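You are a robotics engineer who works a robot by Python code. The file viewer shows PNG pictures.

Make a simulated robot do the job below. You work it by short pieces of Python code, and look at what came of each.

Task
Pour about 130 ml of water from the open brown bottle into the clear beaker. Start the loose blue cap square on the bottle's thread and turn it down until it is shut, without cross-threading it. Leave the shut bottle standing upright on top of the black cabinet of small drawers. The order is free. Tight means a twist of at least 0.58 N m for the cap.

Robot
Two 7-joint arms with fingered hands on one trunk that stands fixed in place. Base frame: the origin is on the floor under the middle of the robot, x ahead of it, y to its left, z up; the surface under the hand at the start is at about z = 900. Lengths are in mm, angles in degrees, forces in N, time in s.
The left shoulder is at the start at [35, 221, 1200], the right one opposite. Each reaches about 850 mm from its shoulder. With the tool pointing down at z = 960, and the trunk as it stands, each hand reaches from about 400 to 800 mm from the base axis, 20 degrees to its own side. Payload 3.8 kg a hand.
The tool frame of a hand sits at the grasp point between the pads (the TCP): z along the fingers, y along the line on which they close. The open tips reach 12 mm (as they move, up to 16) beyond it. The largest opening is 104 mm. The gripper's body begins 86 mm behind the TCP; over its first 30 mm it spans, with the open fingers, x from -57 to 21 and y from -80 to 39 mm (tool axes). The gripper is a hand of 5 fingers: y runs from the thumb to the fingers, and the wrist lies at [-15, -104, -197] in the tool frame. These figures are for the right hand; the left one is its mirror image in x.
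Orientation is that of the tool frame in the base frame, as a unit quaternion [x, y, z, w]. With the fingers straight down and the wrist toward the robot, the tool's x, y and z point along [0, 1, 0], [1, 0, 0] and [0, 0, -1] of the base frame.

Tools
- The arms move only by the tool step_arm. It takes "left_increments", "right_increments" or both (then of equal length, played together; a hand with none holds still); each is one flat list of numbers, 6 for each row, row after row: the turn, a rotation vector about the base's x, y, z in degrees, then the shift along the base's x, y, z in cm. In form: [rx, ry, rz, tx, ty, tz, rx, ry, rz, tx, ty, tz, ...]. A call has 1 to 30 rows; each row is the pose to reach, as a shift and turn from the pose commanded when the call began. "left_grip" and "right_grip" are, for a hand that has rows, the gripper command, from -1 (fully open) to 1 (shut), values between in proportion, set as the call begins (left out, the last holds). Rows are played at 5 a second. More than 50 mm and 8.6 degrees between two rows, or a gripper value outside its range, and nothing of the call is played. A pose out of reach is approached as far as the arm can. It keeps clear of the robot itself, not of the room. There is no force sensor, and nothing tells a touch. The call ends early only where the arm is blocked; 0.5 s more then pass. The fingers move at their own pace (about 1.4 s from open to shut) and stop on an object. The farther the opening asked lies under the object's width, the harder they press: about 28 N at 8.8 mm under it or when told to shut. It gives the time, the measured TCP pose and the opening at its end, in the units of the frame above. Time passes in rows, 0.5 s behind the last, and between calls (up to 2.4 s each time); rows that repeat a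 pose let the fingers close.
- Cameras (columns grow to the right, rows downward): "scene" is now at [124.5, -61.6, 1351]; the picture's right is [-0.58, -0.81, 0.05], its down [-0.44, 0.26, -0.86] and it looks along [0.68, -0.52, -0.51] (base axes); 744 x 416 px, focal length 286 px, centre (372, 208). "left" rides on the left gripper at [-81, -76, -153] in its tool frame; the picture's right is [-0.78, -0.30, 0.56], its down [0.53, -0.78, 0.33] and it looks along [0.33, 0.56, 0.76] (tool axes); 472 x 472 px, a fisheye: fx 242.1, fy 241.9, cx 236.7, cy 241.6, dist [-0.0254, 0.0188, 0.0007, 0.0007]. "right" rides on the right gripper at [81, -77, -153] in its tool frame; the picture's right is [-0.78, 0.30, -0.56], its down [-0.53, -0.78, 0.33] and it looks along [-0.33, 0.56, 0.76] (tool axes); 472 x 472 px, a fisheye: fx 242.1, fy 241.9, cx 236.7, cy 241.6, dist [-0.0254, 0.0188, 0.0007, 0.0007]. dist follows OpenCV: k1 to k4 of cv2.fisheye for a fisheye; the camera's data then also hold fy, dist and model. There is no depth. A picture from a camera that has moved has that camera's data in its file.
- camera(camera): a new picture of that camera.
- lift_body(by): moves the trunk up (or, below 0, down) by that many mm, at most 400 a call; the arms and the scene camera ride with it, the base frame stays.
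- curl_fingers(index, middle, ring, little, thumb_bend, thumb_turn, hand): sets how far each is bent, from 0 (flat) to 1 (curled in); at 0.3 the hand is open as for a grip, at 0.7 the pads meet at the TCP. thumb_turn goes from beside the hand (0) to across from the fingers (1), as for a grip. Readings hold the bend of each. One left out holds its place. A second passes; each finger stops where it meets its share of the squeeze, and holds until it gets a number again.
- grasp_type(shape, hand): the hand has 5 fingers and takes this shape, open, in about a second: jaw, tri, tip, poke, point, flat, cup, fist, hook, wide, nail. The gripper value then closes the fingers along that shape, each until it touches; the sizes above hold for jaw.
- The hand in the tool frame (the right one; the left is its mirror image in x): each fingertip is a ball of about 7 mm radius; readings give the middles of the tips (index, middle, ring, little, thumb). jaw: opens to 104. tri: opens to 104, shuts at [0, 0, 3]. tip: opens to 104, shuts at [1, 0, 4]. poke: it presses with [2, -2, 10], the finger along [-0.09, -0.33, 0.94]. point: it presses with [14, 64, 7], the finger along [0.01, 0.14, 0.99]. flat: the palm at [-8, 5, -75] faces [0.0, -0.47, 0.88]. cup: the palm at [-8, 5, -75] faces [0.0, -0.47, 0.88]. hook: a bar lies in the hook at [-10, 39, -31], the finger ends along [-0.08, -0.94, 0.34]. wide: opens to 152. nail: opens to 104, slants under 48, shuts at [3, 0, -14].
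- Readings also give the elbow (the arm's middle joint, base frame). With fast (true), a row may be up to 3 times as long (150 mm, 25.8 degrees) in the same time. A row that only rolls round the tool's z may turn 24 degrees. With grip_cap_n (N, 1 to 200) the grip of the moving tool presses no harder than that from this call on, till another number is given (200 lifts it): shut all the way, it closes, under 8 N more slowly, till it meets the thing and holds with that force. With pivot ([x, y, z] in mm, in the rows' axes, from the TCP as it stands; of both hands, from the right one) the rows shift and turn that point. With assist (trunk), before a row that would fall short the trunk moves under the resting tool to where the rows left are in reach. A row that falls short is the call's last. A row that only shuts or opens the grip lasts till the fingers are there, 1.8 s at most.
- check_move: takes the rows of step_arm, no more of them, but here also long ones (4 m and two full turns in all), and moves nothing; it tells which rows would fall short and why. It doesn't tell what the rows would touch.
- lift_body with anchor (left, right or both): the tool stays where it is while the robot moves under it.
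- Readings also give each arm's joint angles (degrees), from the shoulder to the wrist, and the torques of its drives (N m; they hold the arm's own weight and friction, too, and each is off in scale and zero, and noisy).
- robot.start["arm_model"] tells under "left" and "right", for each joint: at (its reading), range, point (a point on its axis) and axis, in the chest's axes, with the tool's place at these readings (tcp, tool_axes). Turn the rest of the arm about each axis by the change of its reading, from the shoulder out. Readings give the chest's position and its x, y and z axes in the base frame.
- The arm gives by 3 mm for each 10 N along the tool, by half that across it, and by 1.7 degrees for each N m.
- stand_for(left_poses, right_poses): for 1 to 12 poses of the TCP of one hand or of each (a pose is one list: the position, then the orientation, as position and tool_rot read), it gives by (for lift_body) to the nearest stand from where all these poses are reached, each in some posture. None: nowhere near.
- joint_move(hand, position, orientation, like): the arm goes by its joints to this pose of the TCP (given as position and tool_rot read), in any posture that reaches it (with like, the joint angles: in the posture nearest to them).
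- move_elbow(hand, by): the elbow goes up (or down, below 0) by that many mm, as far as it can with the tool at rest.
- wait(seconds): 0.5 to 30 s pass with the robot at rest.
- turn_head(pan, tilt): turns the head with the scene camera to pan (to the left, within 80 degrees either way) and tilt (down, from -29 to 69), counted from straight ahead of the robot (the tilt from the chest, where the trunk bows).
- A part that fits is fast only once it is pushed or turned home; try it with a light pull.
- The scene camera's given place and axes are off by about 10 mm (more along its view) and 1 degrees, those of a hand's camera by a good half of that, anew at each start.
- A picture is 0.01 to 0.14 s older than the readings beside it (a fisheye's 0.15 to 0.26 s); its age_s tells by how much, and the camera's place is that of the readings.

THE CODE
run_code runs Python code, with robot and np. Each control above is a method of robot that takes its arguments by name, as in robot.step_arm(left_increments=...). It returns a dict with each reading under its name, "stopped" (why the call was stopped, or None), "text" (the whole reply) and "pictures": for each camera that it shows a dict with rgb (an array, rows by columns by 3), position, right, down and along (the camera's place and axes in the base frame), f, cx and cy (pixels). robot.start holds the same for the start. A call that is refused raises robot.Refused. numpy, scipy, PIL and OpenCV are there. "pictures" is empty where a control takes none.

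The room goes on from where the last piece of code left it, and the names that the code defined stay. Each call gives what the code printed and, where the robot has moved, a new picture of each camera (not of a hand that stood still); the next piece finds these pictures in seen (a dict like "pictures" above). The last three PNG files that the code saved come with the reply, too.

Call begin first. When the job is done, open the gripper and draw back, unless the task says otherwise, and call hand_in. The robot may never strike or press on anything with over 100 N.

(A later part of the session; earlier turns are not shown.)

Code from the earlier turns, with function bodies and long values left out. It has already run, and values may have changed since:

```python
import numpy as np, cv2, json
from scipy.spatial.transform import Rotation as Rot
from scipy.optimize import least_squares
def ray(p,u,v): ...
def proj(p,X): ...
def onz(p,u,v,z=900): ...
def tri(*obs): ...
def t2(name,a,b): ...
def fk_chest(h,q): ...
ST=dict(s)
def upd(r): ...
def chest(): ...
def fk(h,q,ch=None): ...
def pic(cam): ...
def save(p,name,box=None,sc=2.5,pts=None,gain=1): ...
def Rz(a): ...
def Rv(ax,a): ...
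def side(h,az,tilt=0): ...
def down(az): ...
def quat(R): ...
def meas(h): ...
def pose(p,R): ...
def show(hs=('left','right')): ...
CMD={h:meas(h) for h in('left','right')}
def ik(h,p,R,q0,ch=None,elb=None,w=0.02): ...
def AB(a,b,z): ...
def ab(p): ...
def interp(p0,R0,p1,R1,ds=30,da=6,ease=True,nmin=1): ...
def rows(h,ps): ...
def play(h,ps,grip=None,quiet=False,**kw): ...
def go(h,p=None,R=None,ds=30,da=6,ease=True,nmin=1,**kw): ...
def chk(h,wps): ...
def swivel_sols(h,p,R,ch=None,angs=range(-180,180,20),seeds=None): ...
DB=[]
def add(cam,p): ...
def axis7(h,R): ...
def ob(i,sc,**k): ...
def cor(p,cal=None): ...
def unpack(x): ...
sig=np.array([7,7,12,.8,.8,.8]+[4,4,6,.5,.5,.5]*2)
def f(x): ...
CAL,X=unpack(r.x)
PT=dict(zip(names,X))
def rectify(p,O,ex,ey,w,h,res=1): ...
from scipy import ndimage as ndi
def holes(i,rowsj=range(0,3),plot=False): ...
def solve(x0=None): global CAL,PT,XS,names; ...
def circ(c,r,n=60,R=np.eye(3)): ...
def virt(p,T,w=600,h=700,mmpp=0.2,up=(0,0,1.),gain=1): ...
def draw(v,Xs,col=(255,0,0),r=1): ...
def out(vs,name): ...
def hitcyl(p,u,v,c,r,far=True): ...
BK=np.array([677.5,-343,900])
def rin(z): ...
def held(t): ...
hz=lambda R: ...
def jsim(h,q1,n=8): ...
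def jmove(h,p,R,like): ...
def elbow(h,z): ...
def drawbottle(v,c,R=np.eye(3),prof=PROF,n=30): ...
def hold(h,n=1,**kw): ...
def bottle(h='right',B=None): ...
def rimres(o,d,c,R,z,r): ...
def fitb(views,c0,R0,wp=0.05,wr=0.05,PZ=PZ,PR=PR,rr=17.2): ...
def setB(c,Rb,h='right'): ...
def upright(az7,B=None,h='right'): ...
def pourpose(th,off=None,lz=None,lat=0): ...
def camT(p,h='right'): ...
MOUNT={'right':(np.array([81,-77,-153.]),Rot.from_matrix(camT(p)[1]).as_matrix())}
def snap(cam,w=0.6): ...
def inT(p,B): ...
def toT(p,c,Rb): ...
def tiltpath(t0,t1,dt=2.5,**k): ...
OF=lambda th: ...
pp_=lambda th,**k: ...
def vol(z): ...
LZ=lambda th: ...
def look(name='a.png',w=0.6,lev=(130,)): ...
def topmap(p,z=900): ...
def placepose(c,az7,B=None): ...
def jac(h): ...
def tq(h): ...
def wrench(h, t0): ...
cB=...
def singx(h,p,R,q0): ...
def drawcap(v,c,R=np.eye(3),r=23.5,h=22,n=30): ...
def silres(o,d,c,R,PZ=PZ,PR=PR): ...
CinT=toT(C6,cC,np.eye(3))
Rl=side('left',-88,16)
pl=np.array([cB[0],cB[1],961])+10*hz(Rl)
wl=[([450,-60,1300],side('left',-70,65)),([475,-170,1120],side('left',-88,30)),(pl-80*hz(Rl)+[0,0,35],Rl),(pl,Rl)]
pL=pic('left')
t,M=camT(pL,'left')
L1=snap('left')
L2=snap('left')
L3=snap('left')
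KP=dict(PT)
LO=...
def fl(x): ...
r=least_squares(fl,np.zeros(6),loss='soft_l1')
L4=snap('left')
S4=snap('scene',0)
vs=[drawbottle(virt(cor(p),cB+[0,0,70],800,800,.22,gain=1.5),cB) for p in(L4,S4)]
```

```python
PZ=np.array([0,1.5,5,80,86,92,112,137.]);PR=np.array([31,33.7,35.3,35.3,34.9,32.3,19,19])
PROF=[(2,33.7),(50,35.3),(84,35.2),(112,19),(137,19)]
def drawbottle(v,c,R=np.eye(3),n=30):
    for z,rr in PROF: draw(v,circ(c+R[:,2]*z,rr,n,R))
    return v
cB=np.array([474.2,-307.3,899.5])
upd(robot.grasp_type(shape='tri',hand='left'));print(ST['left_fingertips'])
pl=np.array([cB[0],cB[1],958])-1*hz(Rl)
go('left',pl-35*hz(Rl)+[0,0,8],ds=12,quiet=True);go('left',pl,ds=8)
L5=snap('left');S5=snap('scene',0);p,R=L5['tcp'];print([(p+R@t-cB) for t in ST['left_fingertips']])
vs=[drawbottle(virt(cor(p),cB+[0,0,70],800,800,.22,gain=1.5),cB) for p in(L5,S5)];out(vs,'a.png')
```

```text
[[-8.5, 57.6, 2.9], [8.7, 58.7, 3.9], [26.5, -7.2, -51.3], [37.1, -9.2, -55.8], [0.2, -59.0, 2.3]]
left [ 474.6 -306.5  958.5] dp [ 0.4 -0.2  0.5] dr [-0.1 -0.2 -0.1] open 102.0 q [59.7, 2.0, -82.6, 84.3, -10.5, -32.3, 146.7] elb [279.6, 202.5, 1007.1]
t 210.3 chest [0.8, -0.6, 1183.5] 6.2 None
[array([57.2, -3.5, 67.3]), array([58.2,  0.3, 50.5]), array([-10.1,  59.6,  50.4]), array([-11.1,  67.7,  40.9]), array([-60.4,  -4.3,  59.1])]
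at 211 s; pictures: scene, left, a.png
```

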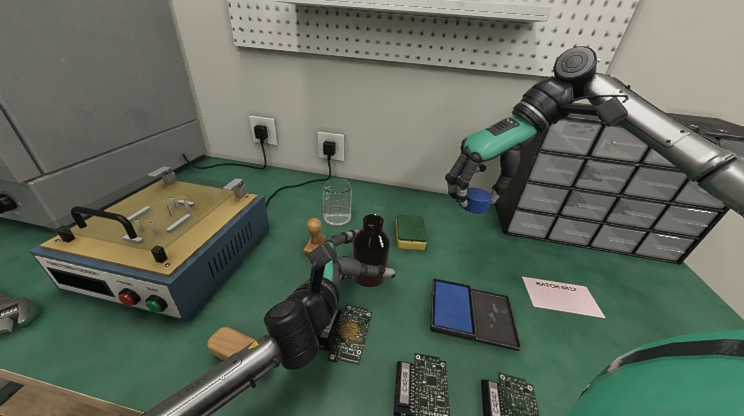

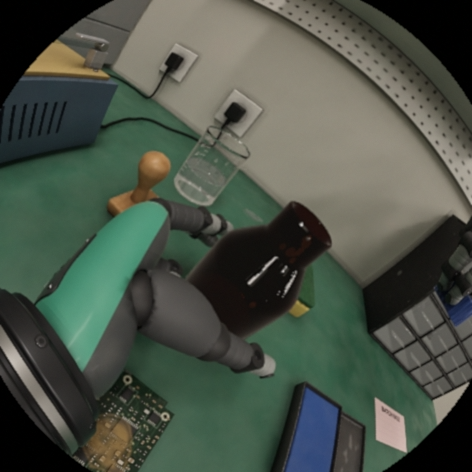

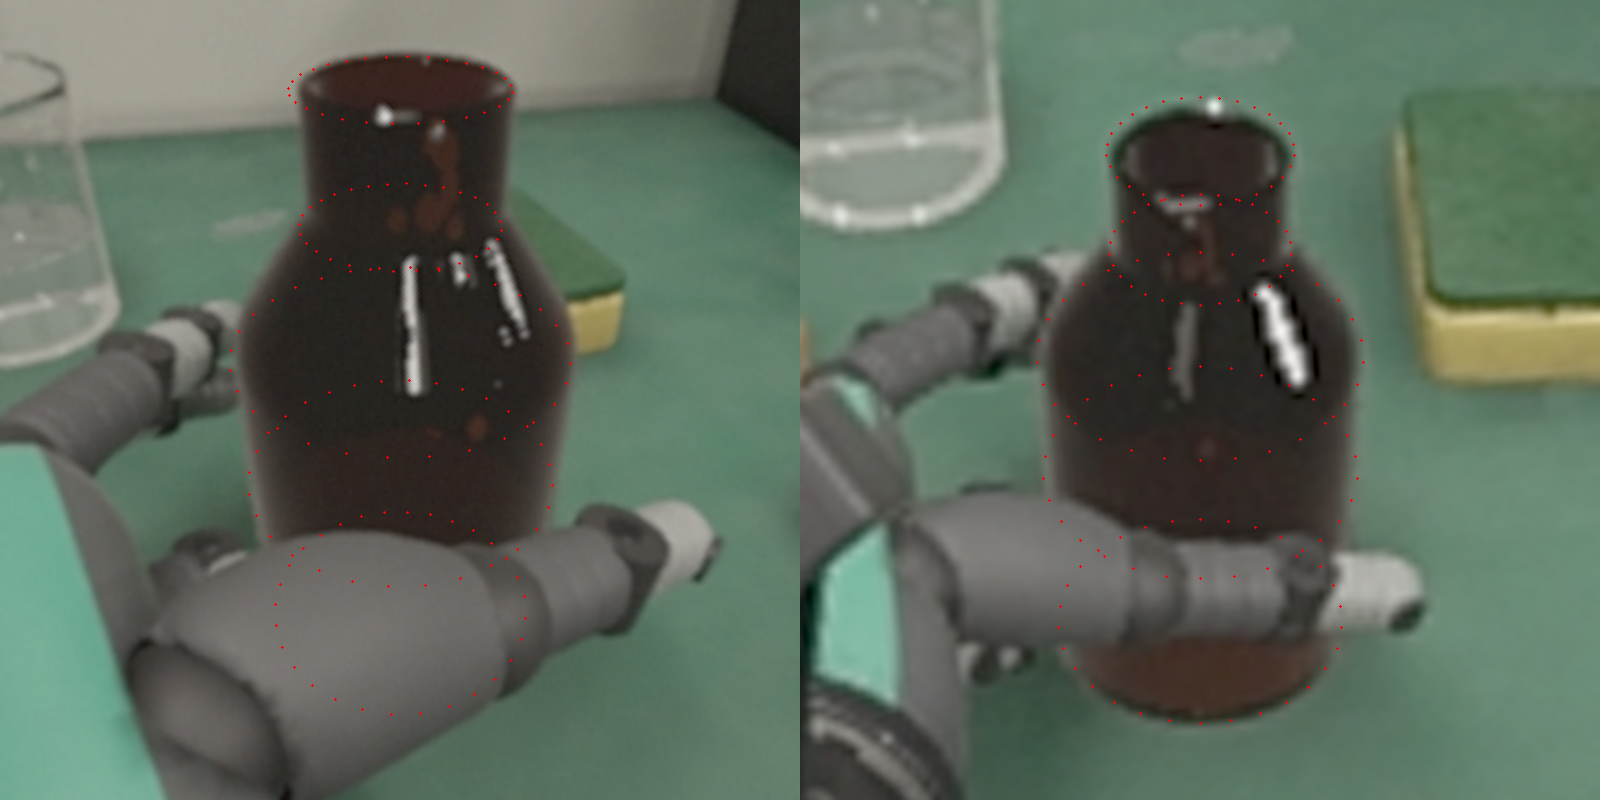

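```python
PR[-2:]=18.3;PZ[-1]=136.5;PROF=[(2,33.5),(50,35),(84,35),(112,18.3),(136.5,18.3)];PR[2:4]=35
hold('left',1,grip=1,grip_cap_n=4,quiet=True);hold('left',2);print(ST['left_fingertips'])
L6=snap('left')
hold('left',3,grip=1,grip_cap_n=12,quiet=True);hold('left',4,grip=1,grip_cap_n=200);print(ST['left_fingertips'],ST['left_bend'])
L7=snap('left');S7=snap('scene',0)
def same(p,ref):
    q=dict(p)
    for k in('position','right','down','along'): q[k]=ref[k]
    return q
vs=[drawbottle(virt(cor(p),cB+[0,0,70],600,800,.22,gain=1.5),cB) for p in(L5,same(L7,L5),same(S7,S5))];out(vs,'a.png')
```

```text
left [ 474.5 -306.7  958.4] dp [ 0.3 -0.4  0.4] dr [-0.  -0.3 -0.1] open 63.9 q [59.7, 2.0, -82.6, 84.3, -10.5, -32.4, 146.7] elb [279.6, 202.5, 1007.1]
t 213.6 chest [0.8, -0.7, 1183.5] 6.2 None
[[-9.1, 40.3, 3.6], [8.7, 40.7, 4.1], [24.8, -5.6, -62.3], [35.5, -7.7, -68.4], [-0.2, -39.0, 3.2]]
left [ 474.3 -307.   958.4] dp [ 0.1 -0.7  0.4] dr [ 0.  -0.3 -0.1] open 56.0 q [59.7, 2.0, -82.6, 84.3, -10.4, -32.4, 146.6] elb [279.6, 202.5, 1007.1]
t 216.0 chest [0.7, -0.8, 1183.5] 6.2 None
[[-8.9, 38.5, 3.6], [8.3, 39.3, 4.2], [26.7, -4.8, -65.0], [37.3, -6.0, -70.3], [-0.5, -37.3, 3.1]] [0.46, 0.45, 1.0, 1.0, 0.54, 0.99]
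at 217 s; pictures: scene, left, a.png
```

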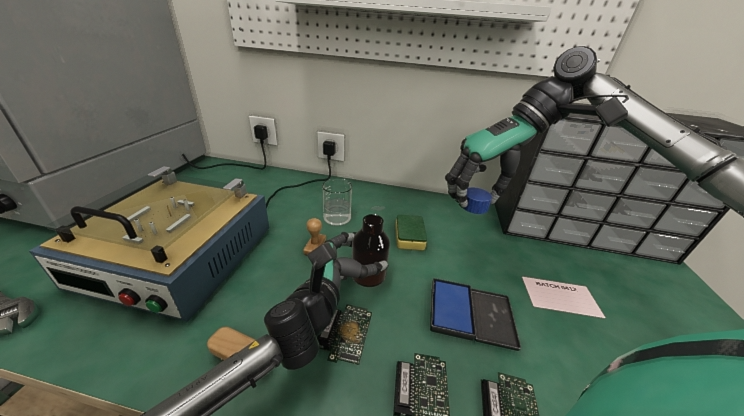

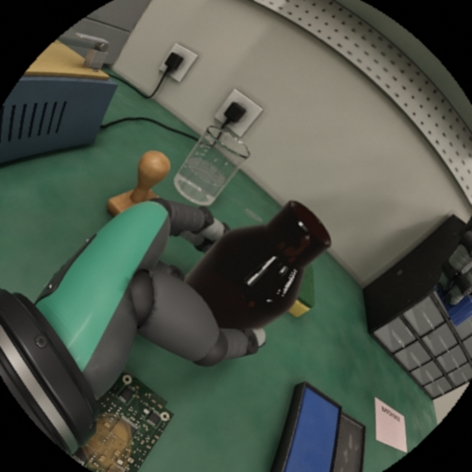

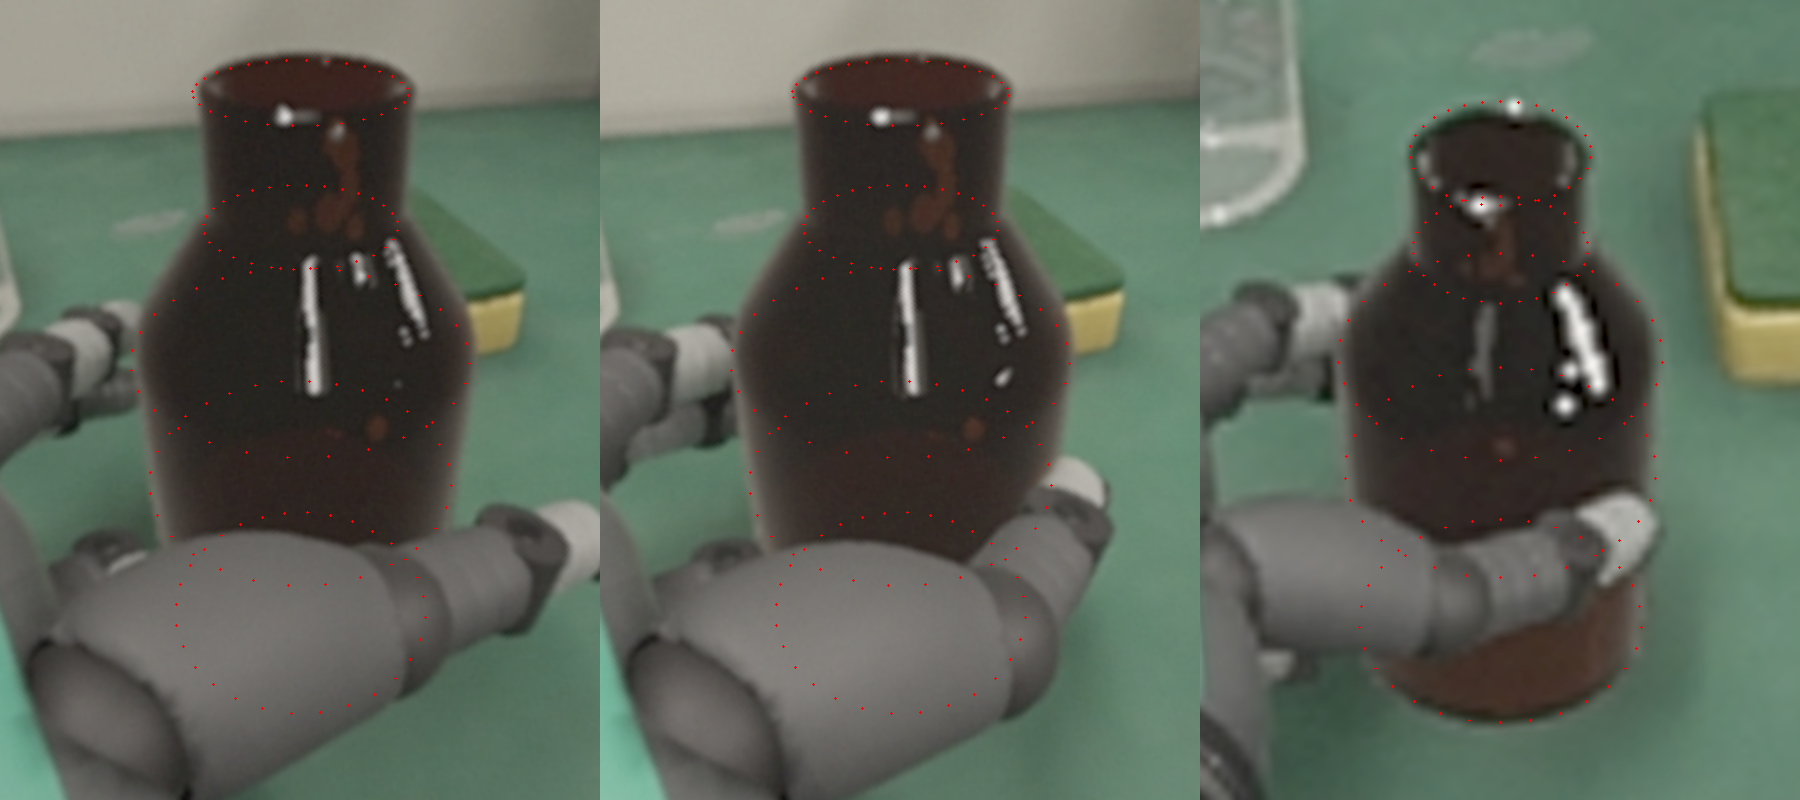

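```python
cB=np.array([474.3,-307.5,900.]);NK=cB+[0,0,136.3]
def cappose(c,az):
    R=down(az);return np.array(c,float)-R@CinT[0],R
chk('right',[cappose(NK+[0,0,35],75),cappose(NK+[0,0,-12],75)]+[cappose(NK+[0,0,-12],a) for a in(45,15,-15,-45,-75)])
go('right',*cappose(NK+[0,0,35],70),ds=20)
go('right',*cappose(NK+[0,0,18],70),ds=8)
def trio(name='a.png',T=None,mm=.15,dr=True,w=.6,gain=1.5):
    a=snap('right',w);l=snap('left',0);s_=snap('scene',0);c,Rb=inT(a,CinT);vs=[]
    for p in(a,l,s_):
        v=virt(cor(p),NK if T is None else T,620,760,mm,gain=gain);vs.append(v)
        if dr: drawcap(v,c,Rb,r=23.7,h=25);draw(v,circ(NK,18.3,30),(0,255,255));draw(v,circ(cB+[0,0,112],18.3,30),(0,255,255))
    out(vs,name);print('cap-NK',c-NK,'tilt',Rb[:2,2]*57.3);return a,l,s_,vs
a,l,s_,vs=trio(T=NK+[0,0,5])
```

```text
every row is in reach
right fingertips at the last pose, as now bent (base frame): [[490.0, -330.0, 1037.0], [473.0, -335.0, 1037.0], [449.0, -309.0, 1106.0], [438.0, -311.0, 1111.0], [468.0, -280.0, 1038.0]]
right [ 471.6 -306.1 1087.1] dp [-2.2  0.8 -0.6] dr [-0.1  0.2  0.1] open 39.0 q [-44.6, 107.4, 60.9, 94.5, 130.5, -74.2, -52.4] elb [135.3, -491.9, 1235.1]
t 219.2 chest [2.0, 0.1, 1180.2] 6.3 None
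right [ 473.8 -306.2 1070.8] dp [0.  0.7 0.1] dr [-0.1  0.2  0.1] open 38.9 q [-45.7, 106.7, 59.8, 95.5, 129.9, -72.2, -53.4] elb [136.6, -493.9, 1230.0]
t 220.3 chest [2.0, -0.0, 1180.2] 6.3 None
cap-NK [-0.7  1.1 18.5] tilt [0.3 0.1]
at 221 s; pictures: scene, right, a.png
```

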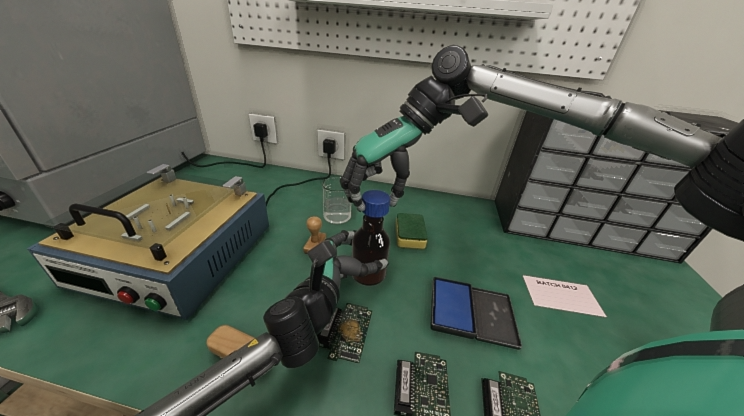

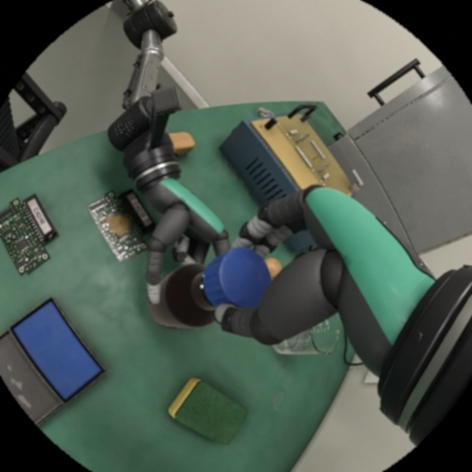

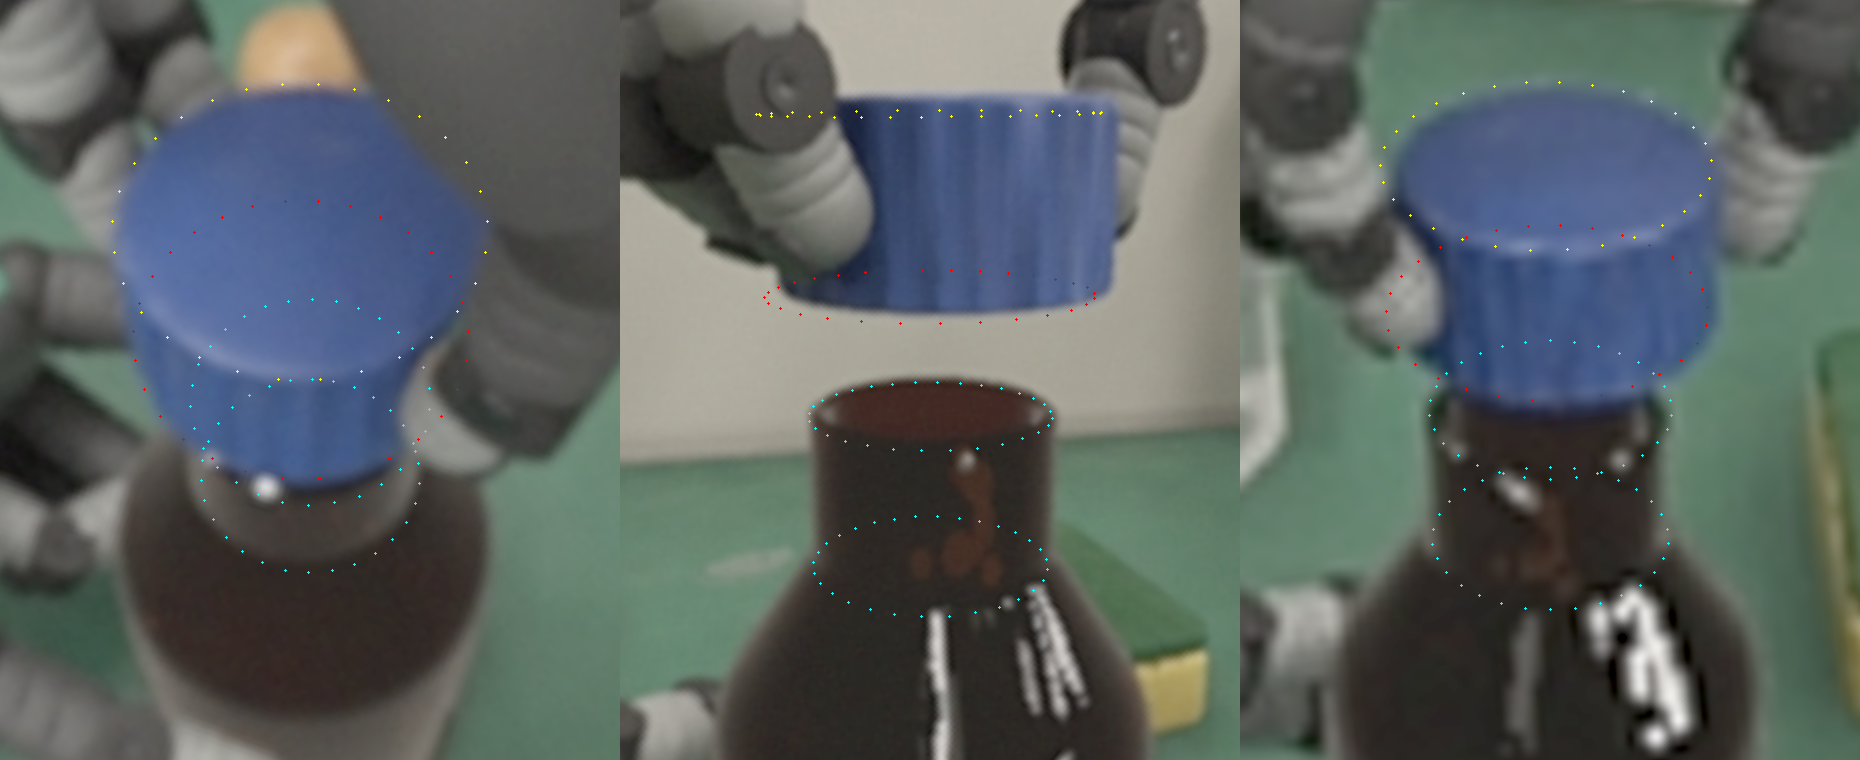

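```python
OFF=np.array([1.7,0.6,0])
go('right',*cappose(NK+OFF+[0,0,3],70),ds=5)
a,l,s_,vs=trio(T=NK+[0,0,0],dr=False)
def capmeas(l):
    v=virt(cor(same(l,L7)),NK,620,760,.15);im=v['rgb'].astype(float);b=ndi.gaussian_filter(im[...,2]-(im[...,0]+im[...,1])/2,2)>18
    lab,n=ndi.label(b);b=lab==np.argmax(np.bincount(lab[lab>0]));ys,xs=np.nonzero(b)
    cols=range(290,370);bot=np.mean([np.nonzero(b[:,c])[0].max() for c in cols if b[:,c].any()])
    zb=hitcyl(v,330,bot,NK,23.7,False)[2]
    return zb-NK[2],xs.min(),xs.max()
print(capmeas(l))
```

```text
right [ 476.3 -306.2 1055.9] dp [0.8 0.1 0.2] dr [-0.1  0.2  0.1] open 39.0 q [-46.9, 106.7, 58.9, 95.7, 129.8, -70.4, -54.5] elb [136.9, -493.1, 1228.7]
t 221.9 chest [2.0, -0.0, 1180.2] 6.3 None
cap-NK [1.4 1.4 3. ] tilt [0.4 0. ]
(np.float64(4.485352349368441), np.int64(202), np.int64(480))
at 223 s; pictures: scene, right, a.png
```

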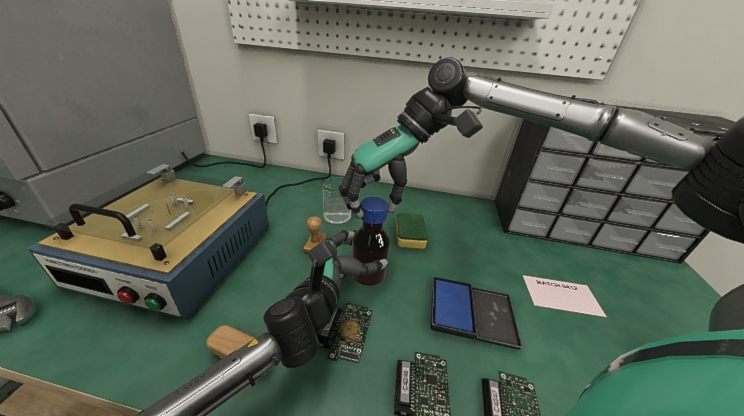

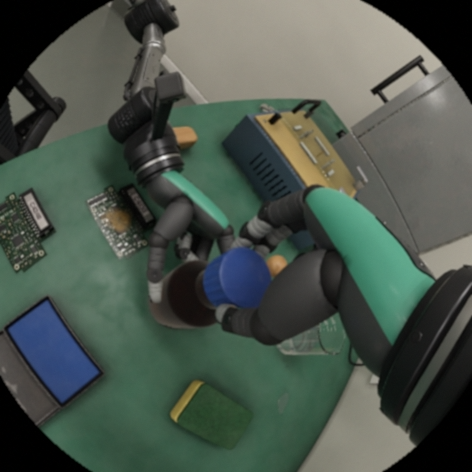

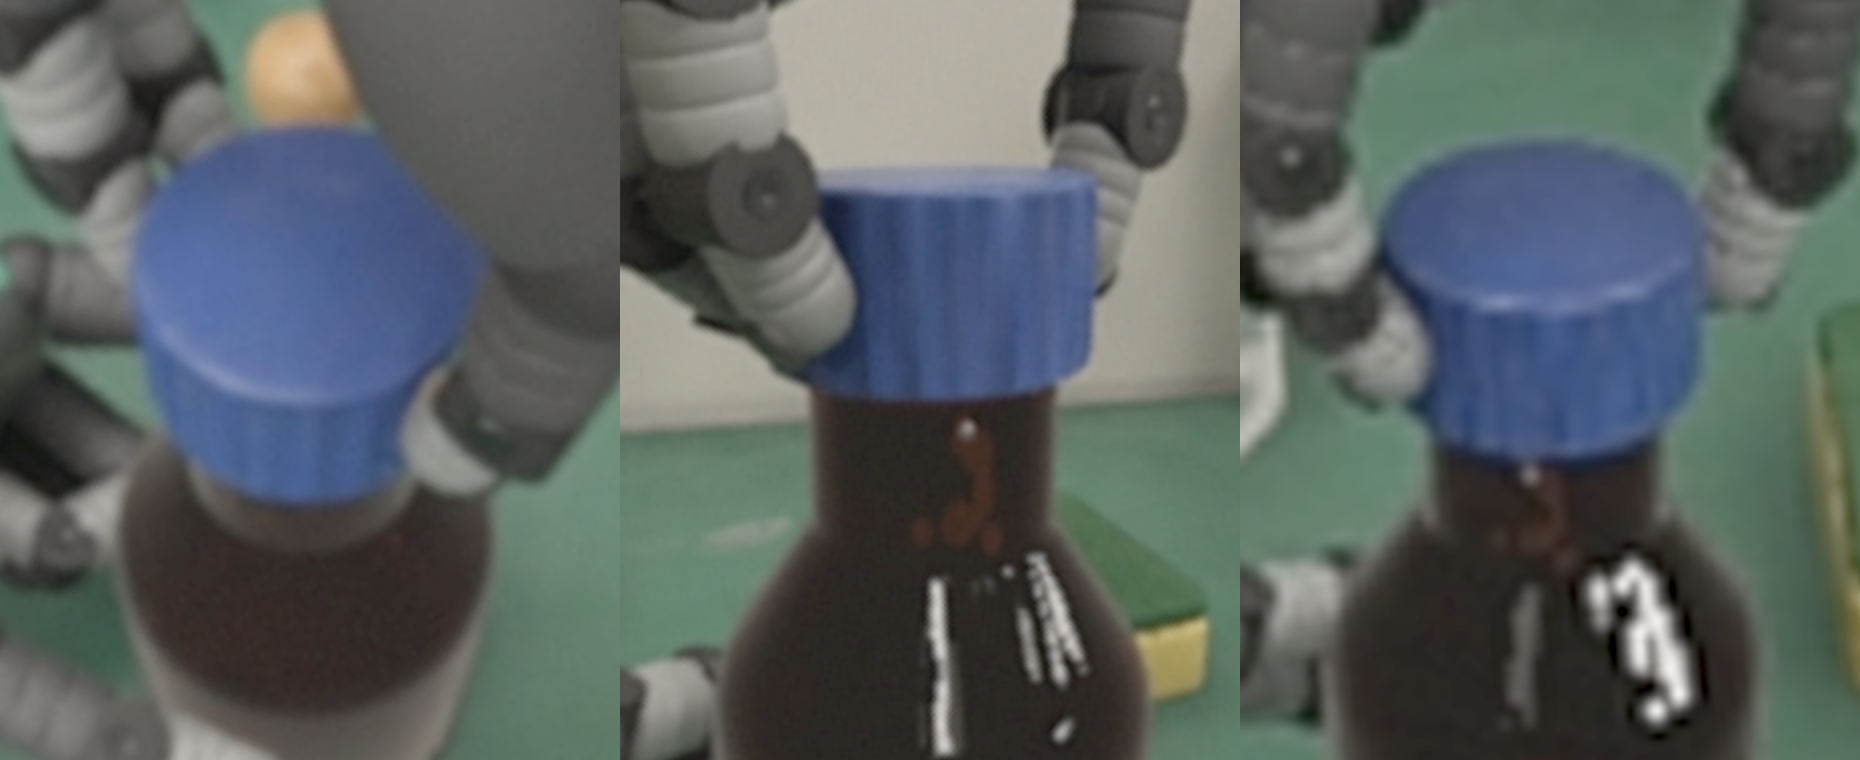

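```python
OFF=np.array([0.8,0.7,0])
go('right',*cappose(NK+OFF+[0,0,1],70),nmin=2,quiet=True);t0=tq('right');prev=None
for dz in np.arange(-1,-24,-2):
    go('right',*cappose(NK+OFF+[0,0,dz],70),nmin=2,quiet=True);l=snap('left',.5);m=capmeas(l);w=wrench('right',t0)
    print(dz,'cap z %.1f'%m[0],'lag %.1f'%(m[0]-dz),m[1:],w[:3],np.round(w[3:],2).tolist())
    if m[0]-dz>2.9: break
a,l,s_,vs=trio(T=NK+[0,0,0],dr=False,w=0)
```

```text
-1 cap z -0.4 lag 0.6 (np.int64(205), np.int64(485)) [ 2.  -0.4  0.1] [0.21, 0.4, 0.36]
-3 cap z -2.4 lag 0.6 (np.int64(207), np.int64(481)) [ 3.   0.3 -0.1] [0.1, 0.59, 0.46]
-5 cap z -4.6 lag 0.4 (np.int64(206), np.int64(482)) [ 2.2 -0.2  0. ] [0.18, 0.45, 0.36]
-7 cap z -6.6 lag 0.4 (np.int64(207), np.int64(480)) [2.2 0.  0. ] [0.11, 0.42, 0.36]
-9 cap z -8.3 lag 0.7 (np.int64(206), np.int64(481)) [3.5 0.2 0. ] [0.07, 0.7, 0.49]
-11 cap z -10.9 lag 0.1 (np.int64(205), np.int64(483)) [ 1.6  0.2 -0. ] [0.12, 0.3, 0.31]
-13 cap z -12.3 lag 0.7 (np.int64(205), np.int64(482)) [ 1.5 -0.2 -0.3] [0.23, 0.31, 0.32]
-15 cap z -15.7 lag -0.7 (np.int64(194), np.int64(479)) [ 1.1 -1.8  1.2] [0.3, 0.12, 0.24]
-17 cap z -15.7 lag 1.3 (np.int64(190), np.int64(479)) [ 4.  -0.7 -2.4] [-0.02, 0.63, 0.39]
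-19 cap z -15.8 lag 3.2 (np.int64(190), np.int64(479)) [ 3.4 -0.  -6.1] [0.06, 0.48, 0.36]
cap-NK [  0.2   1.4 -17.3] tilt [0.2 0.1]
at 235 s; pictures: scene, right, a.png
```

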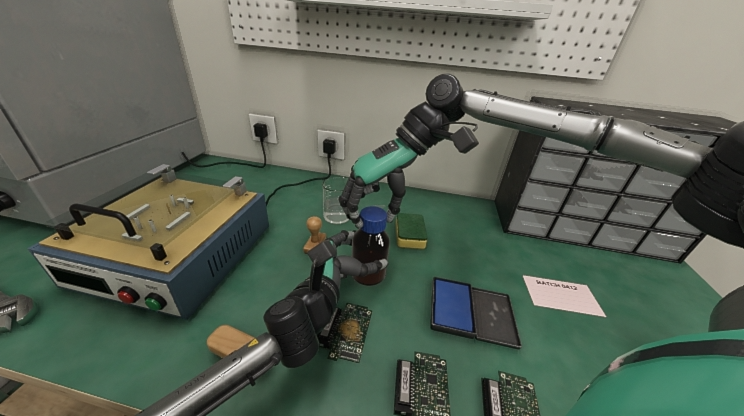

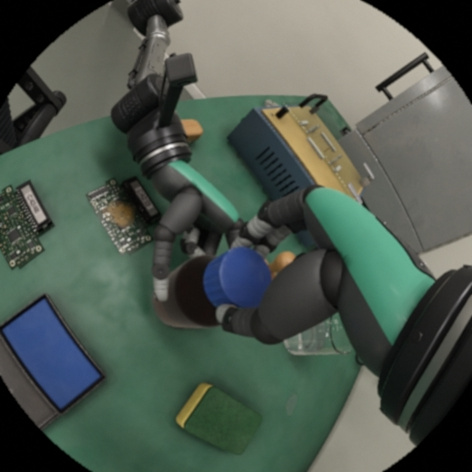

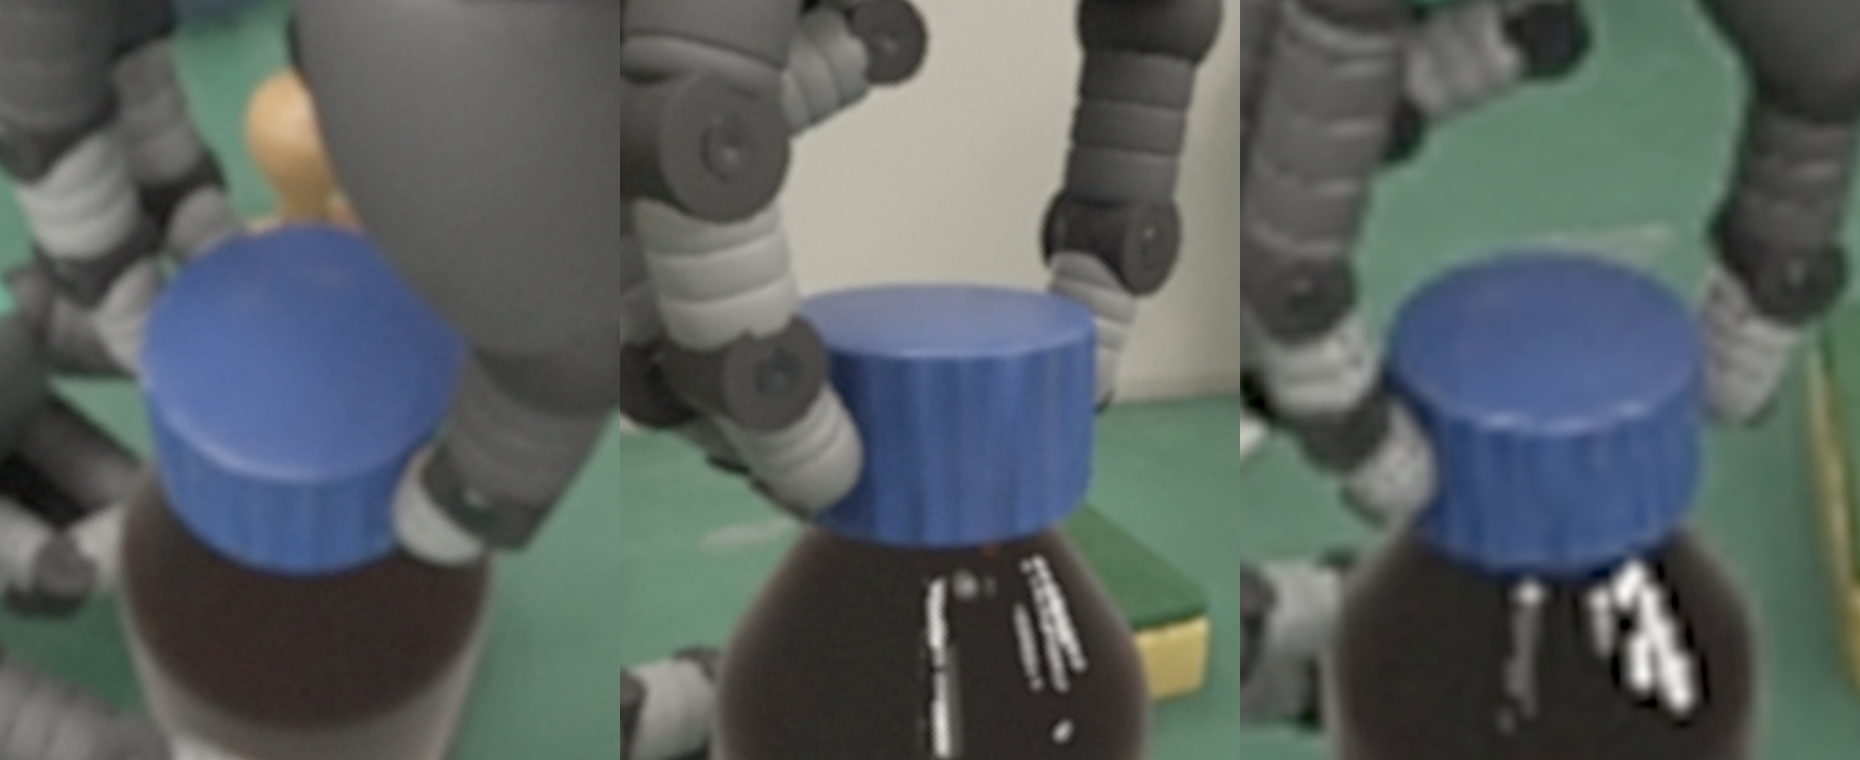

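```python
LREF=l
def leftrot(l,ref=None):
    """rotation (deg, base axes) of the left camera against the reference picture, from far background"""
    ref=ref or LREF
    g0=cv2.cvtColor(ref['rgb'],cv2.COLOR_RGB2GRAY);g1=cv2.cvtColor(l['rgb'],cv2.COLOR_RGB2GRAY)
    m=np.zeros_like(g0);m[40:130,120:250]=255;m[50:130,40:120]=255;m[380:450,280:425]=255
    P=cv2.goodFeaturesToTrack(g0,60,.03,6,mask=m);Q,st,er=cv2.calcOpticalFlowPyrLK(g0,g1,P,None,winSize=(15,15),maxLevel=2)
    P=P[st[:,0]==1,0];Q=Q[st[:,0]==1,0];A=np.array([ray(ref,*p)[1] for p in P]);B=np.array([ray(ref,*q)[1] for q in Q])
    r=least_squares(lambda x:(Rot.from_rotvec(np.radians(x)).apply(B)-A).ravel()*240,np.zeros(3),loss='cauchy',f_scale=.2);return np.round(r.x,2).tolist()
def status(tag):
    l=snap('left',.5);m=capmeas(l);p,R=meas('right');e=Rot.from_matrix(R@CMD['right'][1].T).as_rotvec()*57.3
    print(tag,'capz %.1f'%m[0],int(m[2]),'Rlag',p-CMD['right'][0],np.round(e,2).tolist(),'Lrot',leftrot(l),'tqR',ST['right_joint torques'][4:],'dtqL',np.round(tq('left')-tL0,2).tolist(),'op',ST['right_opening']);return l
tL0=tq('left');AZ=70;DZ=-18.0
def turn(to,step=4,pitch=3.0):
    global AZ,DZ
    n=int(np.ceil(abs(to-AZ)/step));d=DZ+(to-AZ)/360*pitch
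    play('right',[cappose(NK+OFF+[0,0,z],a) for a,z in zip(np.linspace(AZ,to,n+1)[1:],np.linspace(DZ,d,n+1)[1:])],quiet=True);AZ=to;DZ=d
go('right',*cappose(NK+OFF+[0,0,DZ],AZ),nmin=2,quiet=True);status(70)
for to in(55,35,10,-15):
    turn(to);status(to)
show();a,l,s_,vs=trio(T=NK+[0,0,-5],dr=False,w=0)
```

```text
70 capz -15.8 479 Rlag [0.6 0.5 1.7] [-0.09, 0.13, 0.08] Lrot [-0.01, 0.01, 0.0] tqR [0.1, 0.46, -0.02] dtqL [-0.07, -0.35, 0.34, -0.26, -0.07, -0.02, -0.05] op 38.2
55 capz -16.1 479 Rlag [0.8 1.3 1.6] [0.22, -0.07, 0.2] Lrot [-0.02, 0.02, -0.09] tqR [0.02, 0.37, 0.04] dtqL [-0.11, 0.41, 0.55, -0.74, -0.12, -0.17, 0.01] op 37.2
35 capz -16.3 479 Rlag [0.9 1.6 1.3] [-0.06, -0.36, 0.23] Lrot [0.02, 0.01, -0.1] tqR [-0.08, 0.38, 0.04] dtqL [-0.19, 0.32, 0.71, -1.02, -0.12, -0.18, 0.01] op 37.0
10 capz -16.6 464 Rlag [ 1.7 -0.1  1.6] [0.18, -0.15, 0.23] Lrot [-0.01, 0.01, -0.1] tqR [-0.41, 0.24, 0.03] dtqL [-0.09, 0.79, 0.46, -0.64, -0.06, -0.24, 0.03] op 36.6
-15 capz -16.8 431 Rlag [ 1.6 -0.3  1.6] [0.1, -0.5, 0.05] Lrot [0.01, 0.01, -0.08] tqR [-0.61, 0.19, 0.07] dtqL [-0.22, -0.15, 0.54, -0.74, -0.1, -0.15, -0.01] op 36.6
left [ 474.2 -306.7  958.7] dp [ 0.  -0.4  0.7] dr [ 0.1 -0.2 -0.1] open 55.3 q [60.4, 2.1, -82.8, 84.8, -9.7, -32.8, 146.5] elb [281.7, 203.1, 1007.6]
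right [ 477.3 -306.5 1035.6] dp [ 1.6 -0.3  1.6] dr [ 0.1 -0.5  0. ] open 36.6 q [-35.7, 102.7, 49.0, 124.8, 68.2, -71.3, 64.4] elb [114.4, -499.9, 1230.3]
t 244.1 chest [2.0, 0.6, 1180.8] 6.3 None
cap-NK [  1.2   0.2 -17.5] tilt [-0.3 -0.2]
at 244 s; pictures: scene, right, a.png
```

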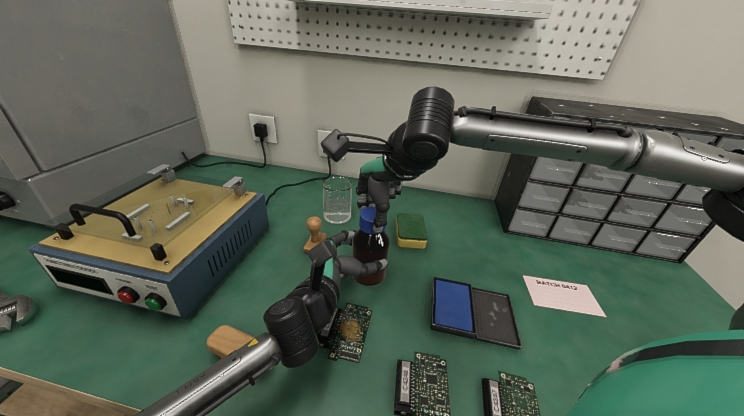

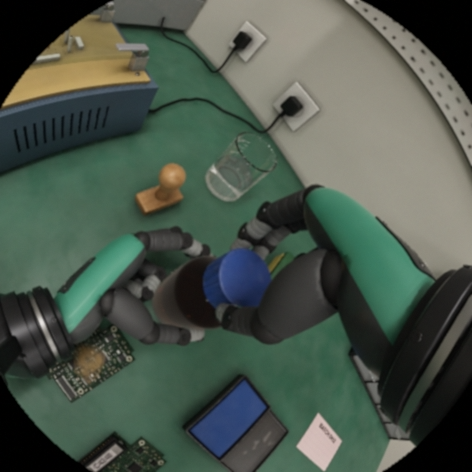

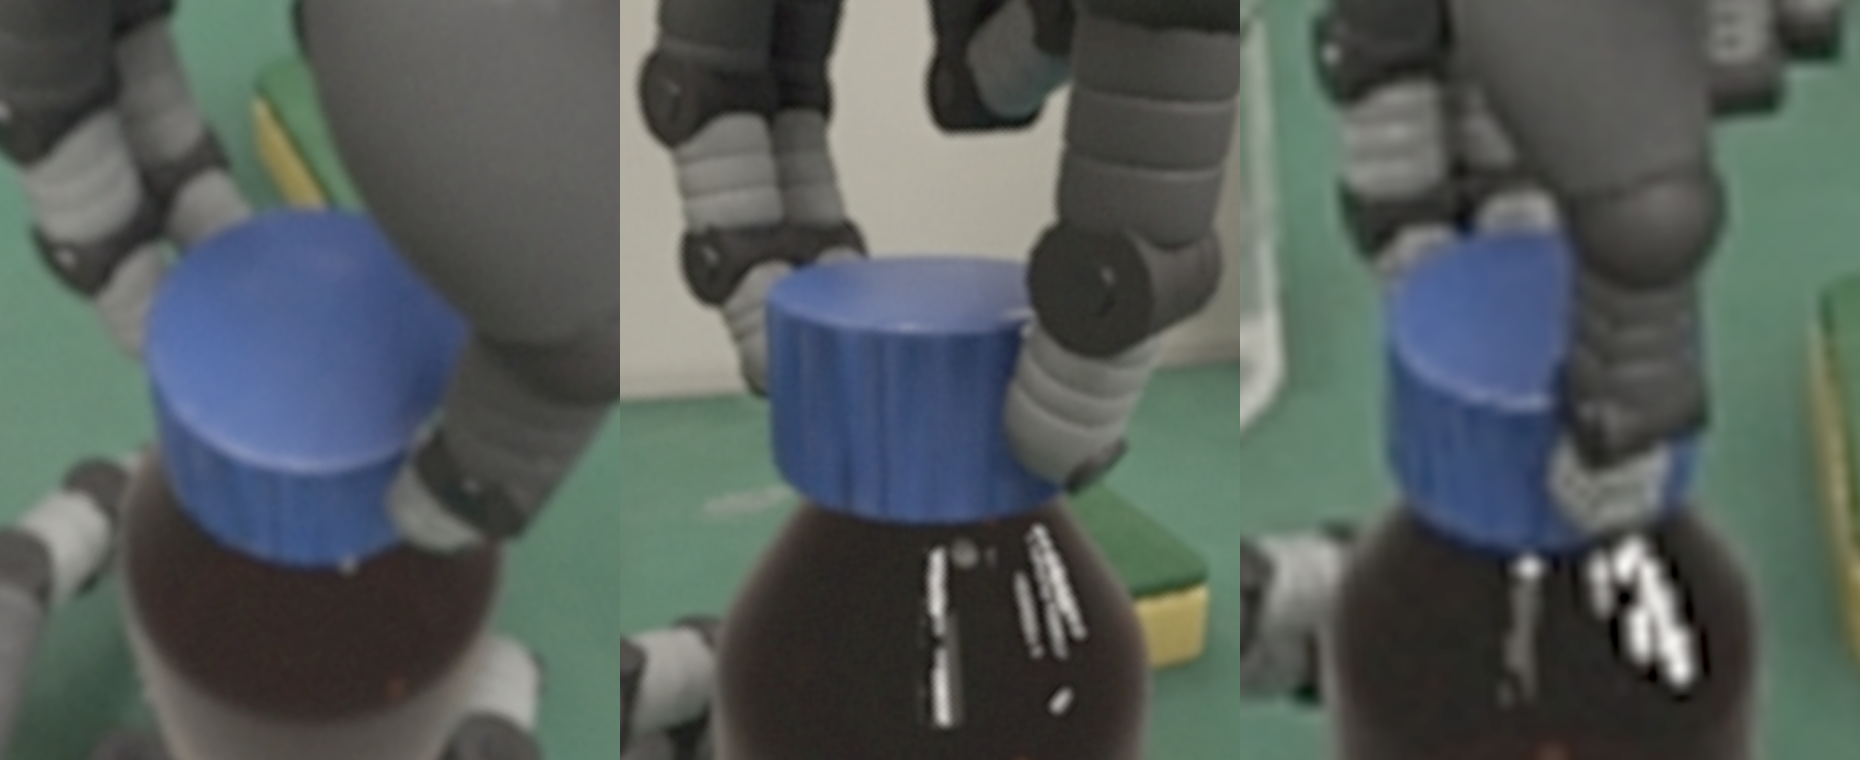

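```python
DZ+=0.8
for to in(-40,-65):
    turn(to,pitch=4);status(to)
show(('right',));a,l,s_,vs=trio(T=NK+[0,0,-5],dr=False,w=0)
```

```text
-40 capz -16.6 324 Rlag [ 1.2 -0.1  0.8] [0.1, -0.21, 0.31] Lrot [-0.01, 0.03, -0.05] tqR [-0.49, -0.05, 0.06] dtqL [-0.09, 0.13, 0.21, -0.79, -0.11, -0.18, 0.02] op 36.2
-65 capz -17.0 477 Rlag [ 0.3 -0.9  1.4] [0.0, 0.0, 0.29] Lrot [0.04, 0.19, -0.0] tqR [-0.55, -0.28, 0.09] dtqL [0.61, -0.06, 0.85, -1.02, -0.37, -0.09, 0.0] op 36.1
right [ 476.2 -307.8 1035.7] dp [ 0.3 -0.9  1.4] dr [0.  0.  0.3] open 36.1 q [-43.4, 123.2, 53.5, 116.0, 75.1, -96.7, 116.4] elb [191.0, -451.9, 1279.8]
t 248.6 chest [2.0, 0.5, 1181.1] 6.3 None
cap-NK [  0.8   0.5 -18.1] tilt [-0.1 -0.1]
at 249 s; pictures: scene, right, a.png
```

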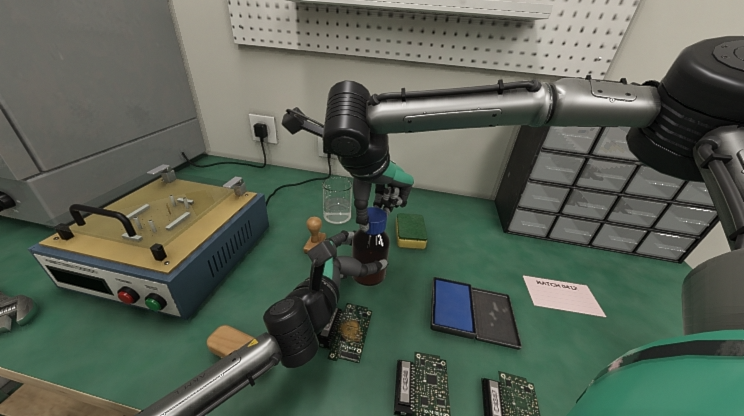

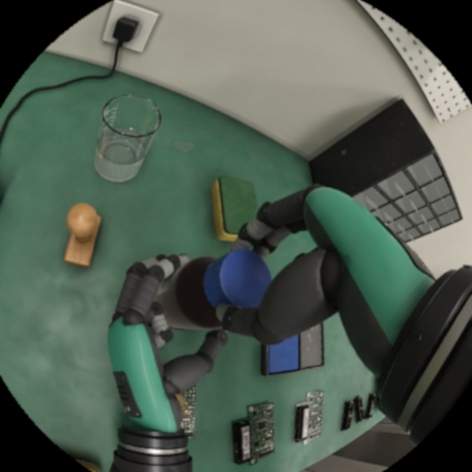

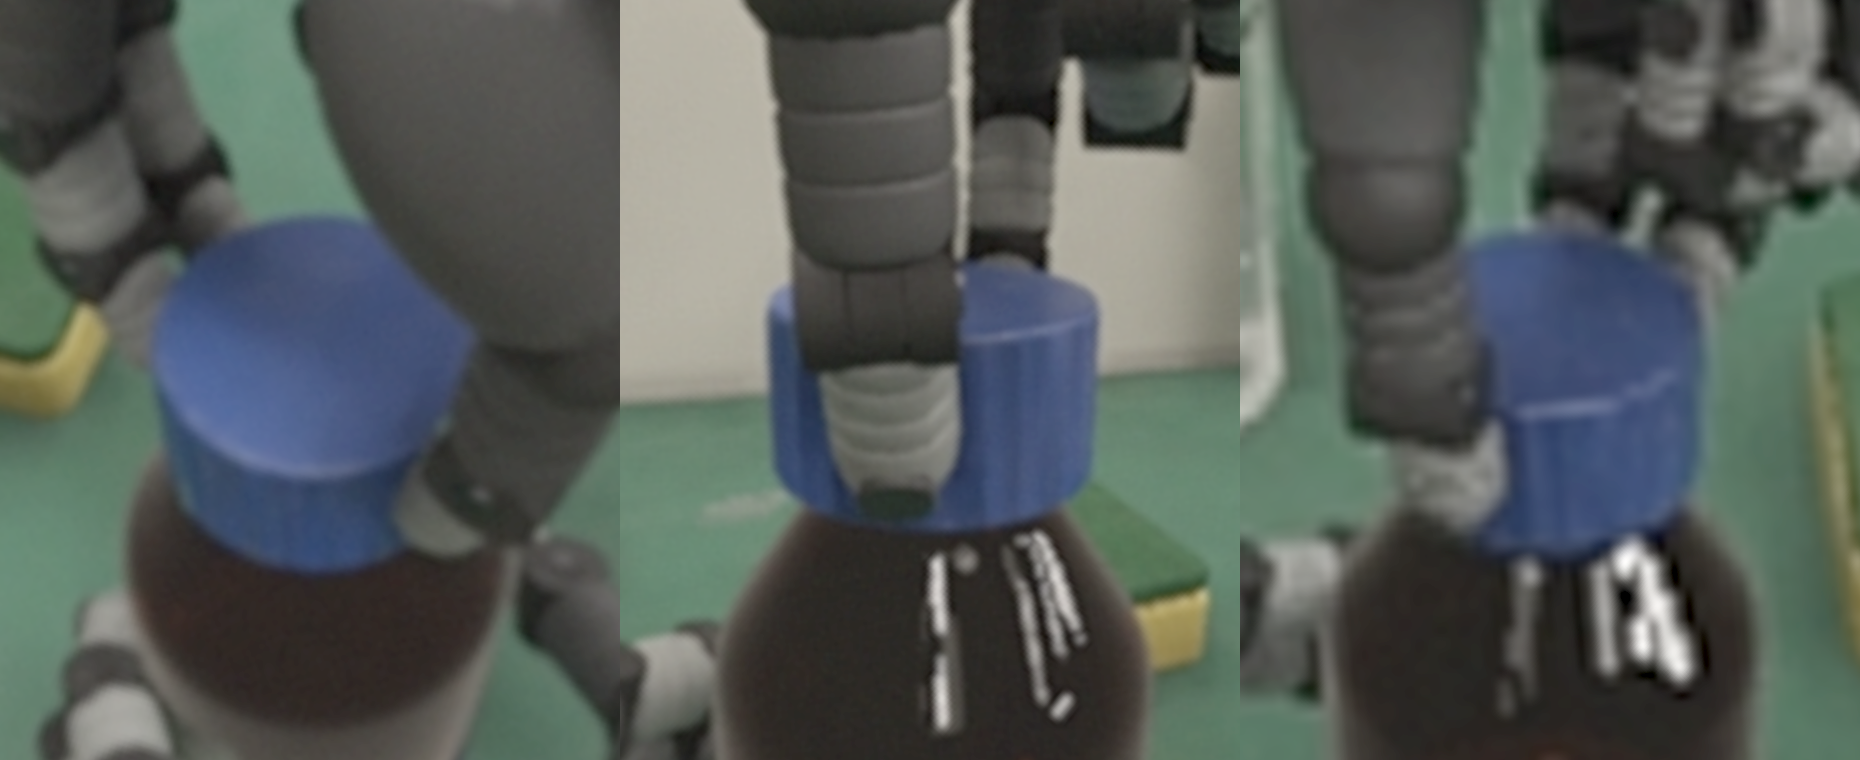

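```python
TOTAL=135
def regrip(az,capz,force=200):
    global AZ,DZ
    hold('right',2,grip=-0.25,quiet=True);print('open',ST['right_opening'])
    DZ=capz+1.0
    go('right',*cappose(NK+OFF+[0,0,DZ+1],AZ),nmin=1,quiet=True)
    n=int(abs(az-AZ)/6)+1;play('right',[cappose(NK+OFF+[0,0,DZ+1],a) for a in np.linspace(AZ,az,n+1)[1:]]+[cappose(NK+OFF+[0,0,DZ],az)]*2,quiet=True);AZ=az
    status('open')
    hold('right',1,grip=1,grip_cap_n=6,quiet=True);hold('right',2,quiet=True);hold('right',4,grip=1,grip_cap_n=force,quiet=True);status('shut');print(ST['right_fingertips'])
OFF=np.array([1.2,0.8,0])
regrip(75,-17.4)
LREF=snap('left',0);tL0=tq('left')
for to in(55,35,15):
    turn(to,pitch=4);status(to)
show(('right',));a,l,s_,vs=trio(T=NK+[0,0,-5],dr=False,w=0)
```

```text
open 65.4
open capz -16.8 477 Rlag [-0.6 -1.2 -0.1] [0.07, -0.36, -0.17] Lrot [0.09, 0.02, 0.0] tqR [0.62, 0.47, 0.11] dtqL [0.52, -0.27, 0.87, -0.7, -0.22, -0.04, 0.08] op 65.4
shut capz -16.8 476 Rlag [-0.3 -1.1 -0.3] [0.07, -0.36, -0.17] Lrot [0.05, 0.01, 0.01] tqR [0.67, 0.26, 0.05] dtqL [0.35, 0.27, 0.68, -0.87, -0.15, -0.15, -0.01] op 34.4
[[9.0, 25.7, 3.9], [-9.6, 26.0, 3.8], [-25.3, -3.4, -66.0], [-37.1, -6.0, -69.6], [0.5, -26.3, 3.1]]
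55 capz -17.1 477 Rlag [ 0.6 -0.9 -0.6] [-0.11, 0.03, 0.31] Lrot [0.02, -0.02, -0.06] tqR [0.42, 0.7, 0.07] dtqL [-0.24, -0.8, -0.1, 0.54, 0.03, 0.18, 0.04] op 33.7
35 capz -17.7 475 Rlag [ 0.3 -0.3  1. ] [0.41, 0.04, 0.33] Lrot [0.03, -0.02, -0.01] tqR [0.37, 1.23, 0.11] dtqL [-0.27, -0.86, -0.37, 0.46, 0.19, 0.13, 0.03] op 33.8
15 capz -17.6 464 Rlag [-0.1 -1.3 -0.1] [-0.02, 0.16, 0.27] Lrot [0.07, 0.03, -0.05] tqR [-0.26, 1.12, 0.1] dtqL [-0.72, -1.44, -0.19, 0.5, 0.07, 0.18, 0.04] op 33.7
right [ 475.6 -307.2 1035.6] dp [-0.1 -1.3 -0.1] dr [-0.   0.2  0.3] open 33.7 q [-30.9, 97.0, 45.2, 119.5, 85.4, -59.2, 22.4] elb [93.1, -505.8, 1206.1]
t 266.5 chest [2.5, -0.9, 1179.6] 6.4 None
cap-NK [  0.3   0.6 -17.4] tilt [ 0.3 -0.1]
at 266 s; pictures: scene, right, a.png
```

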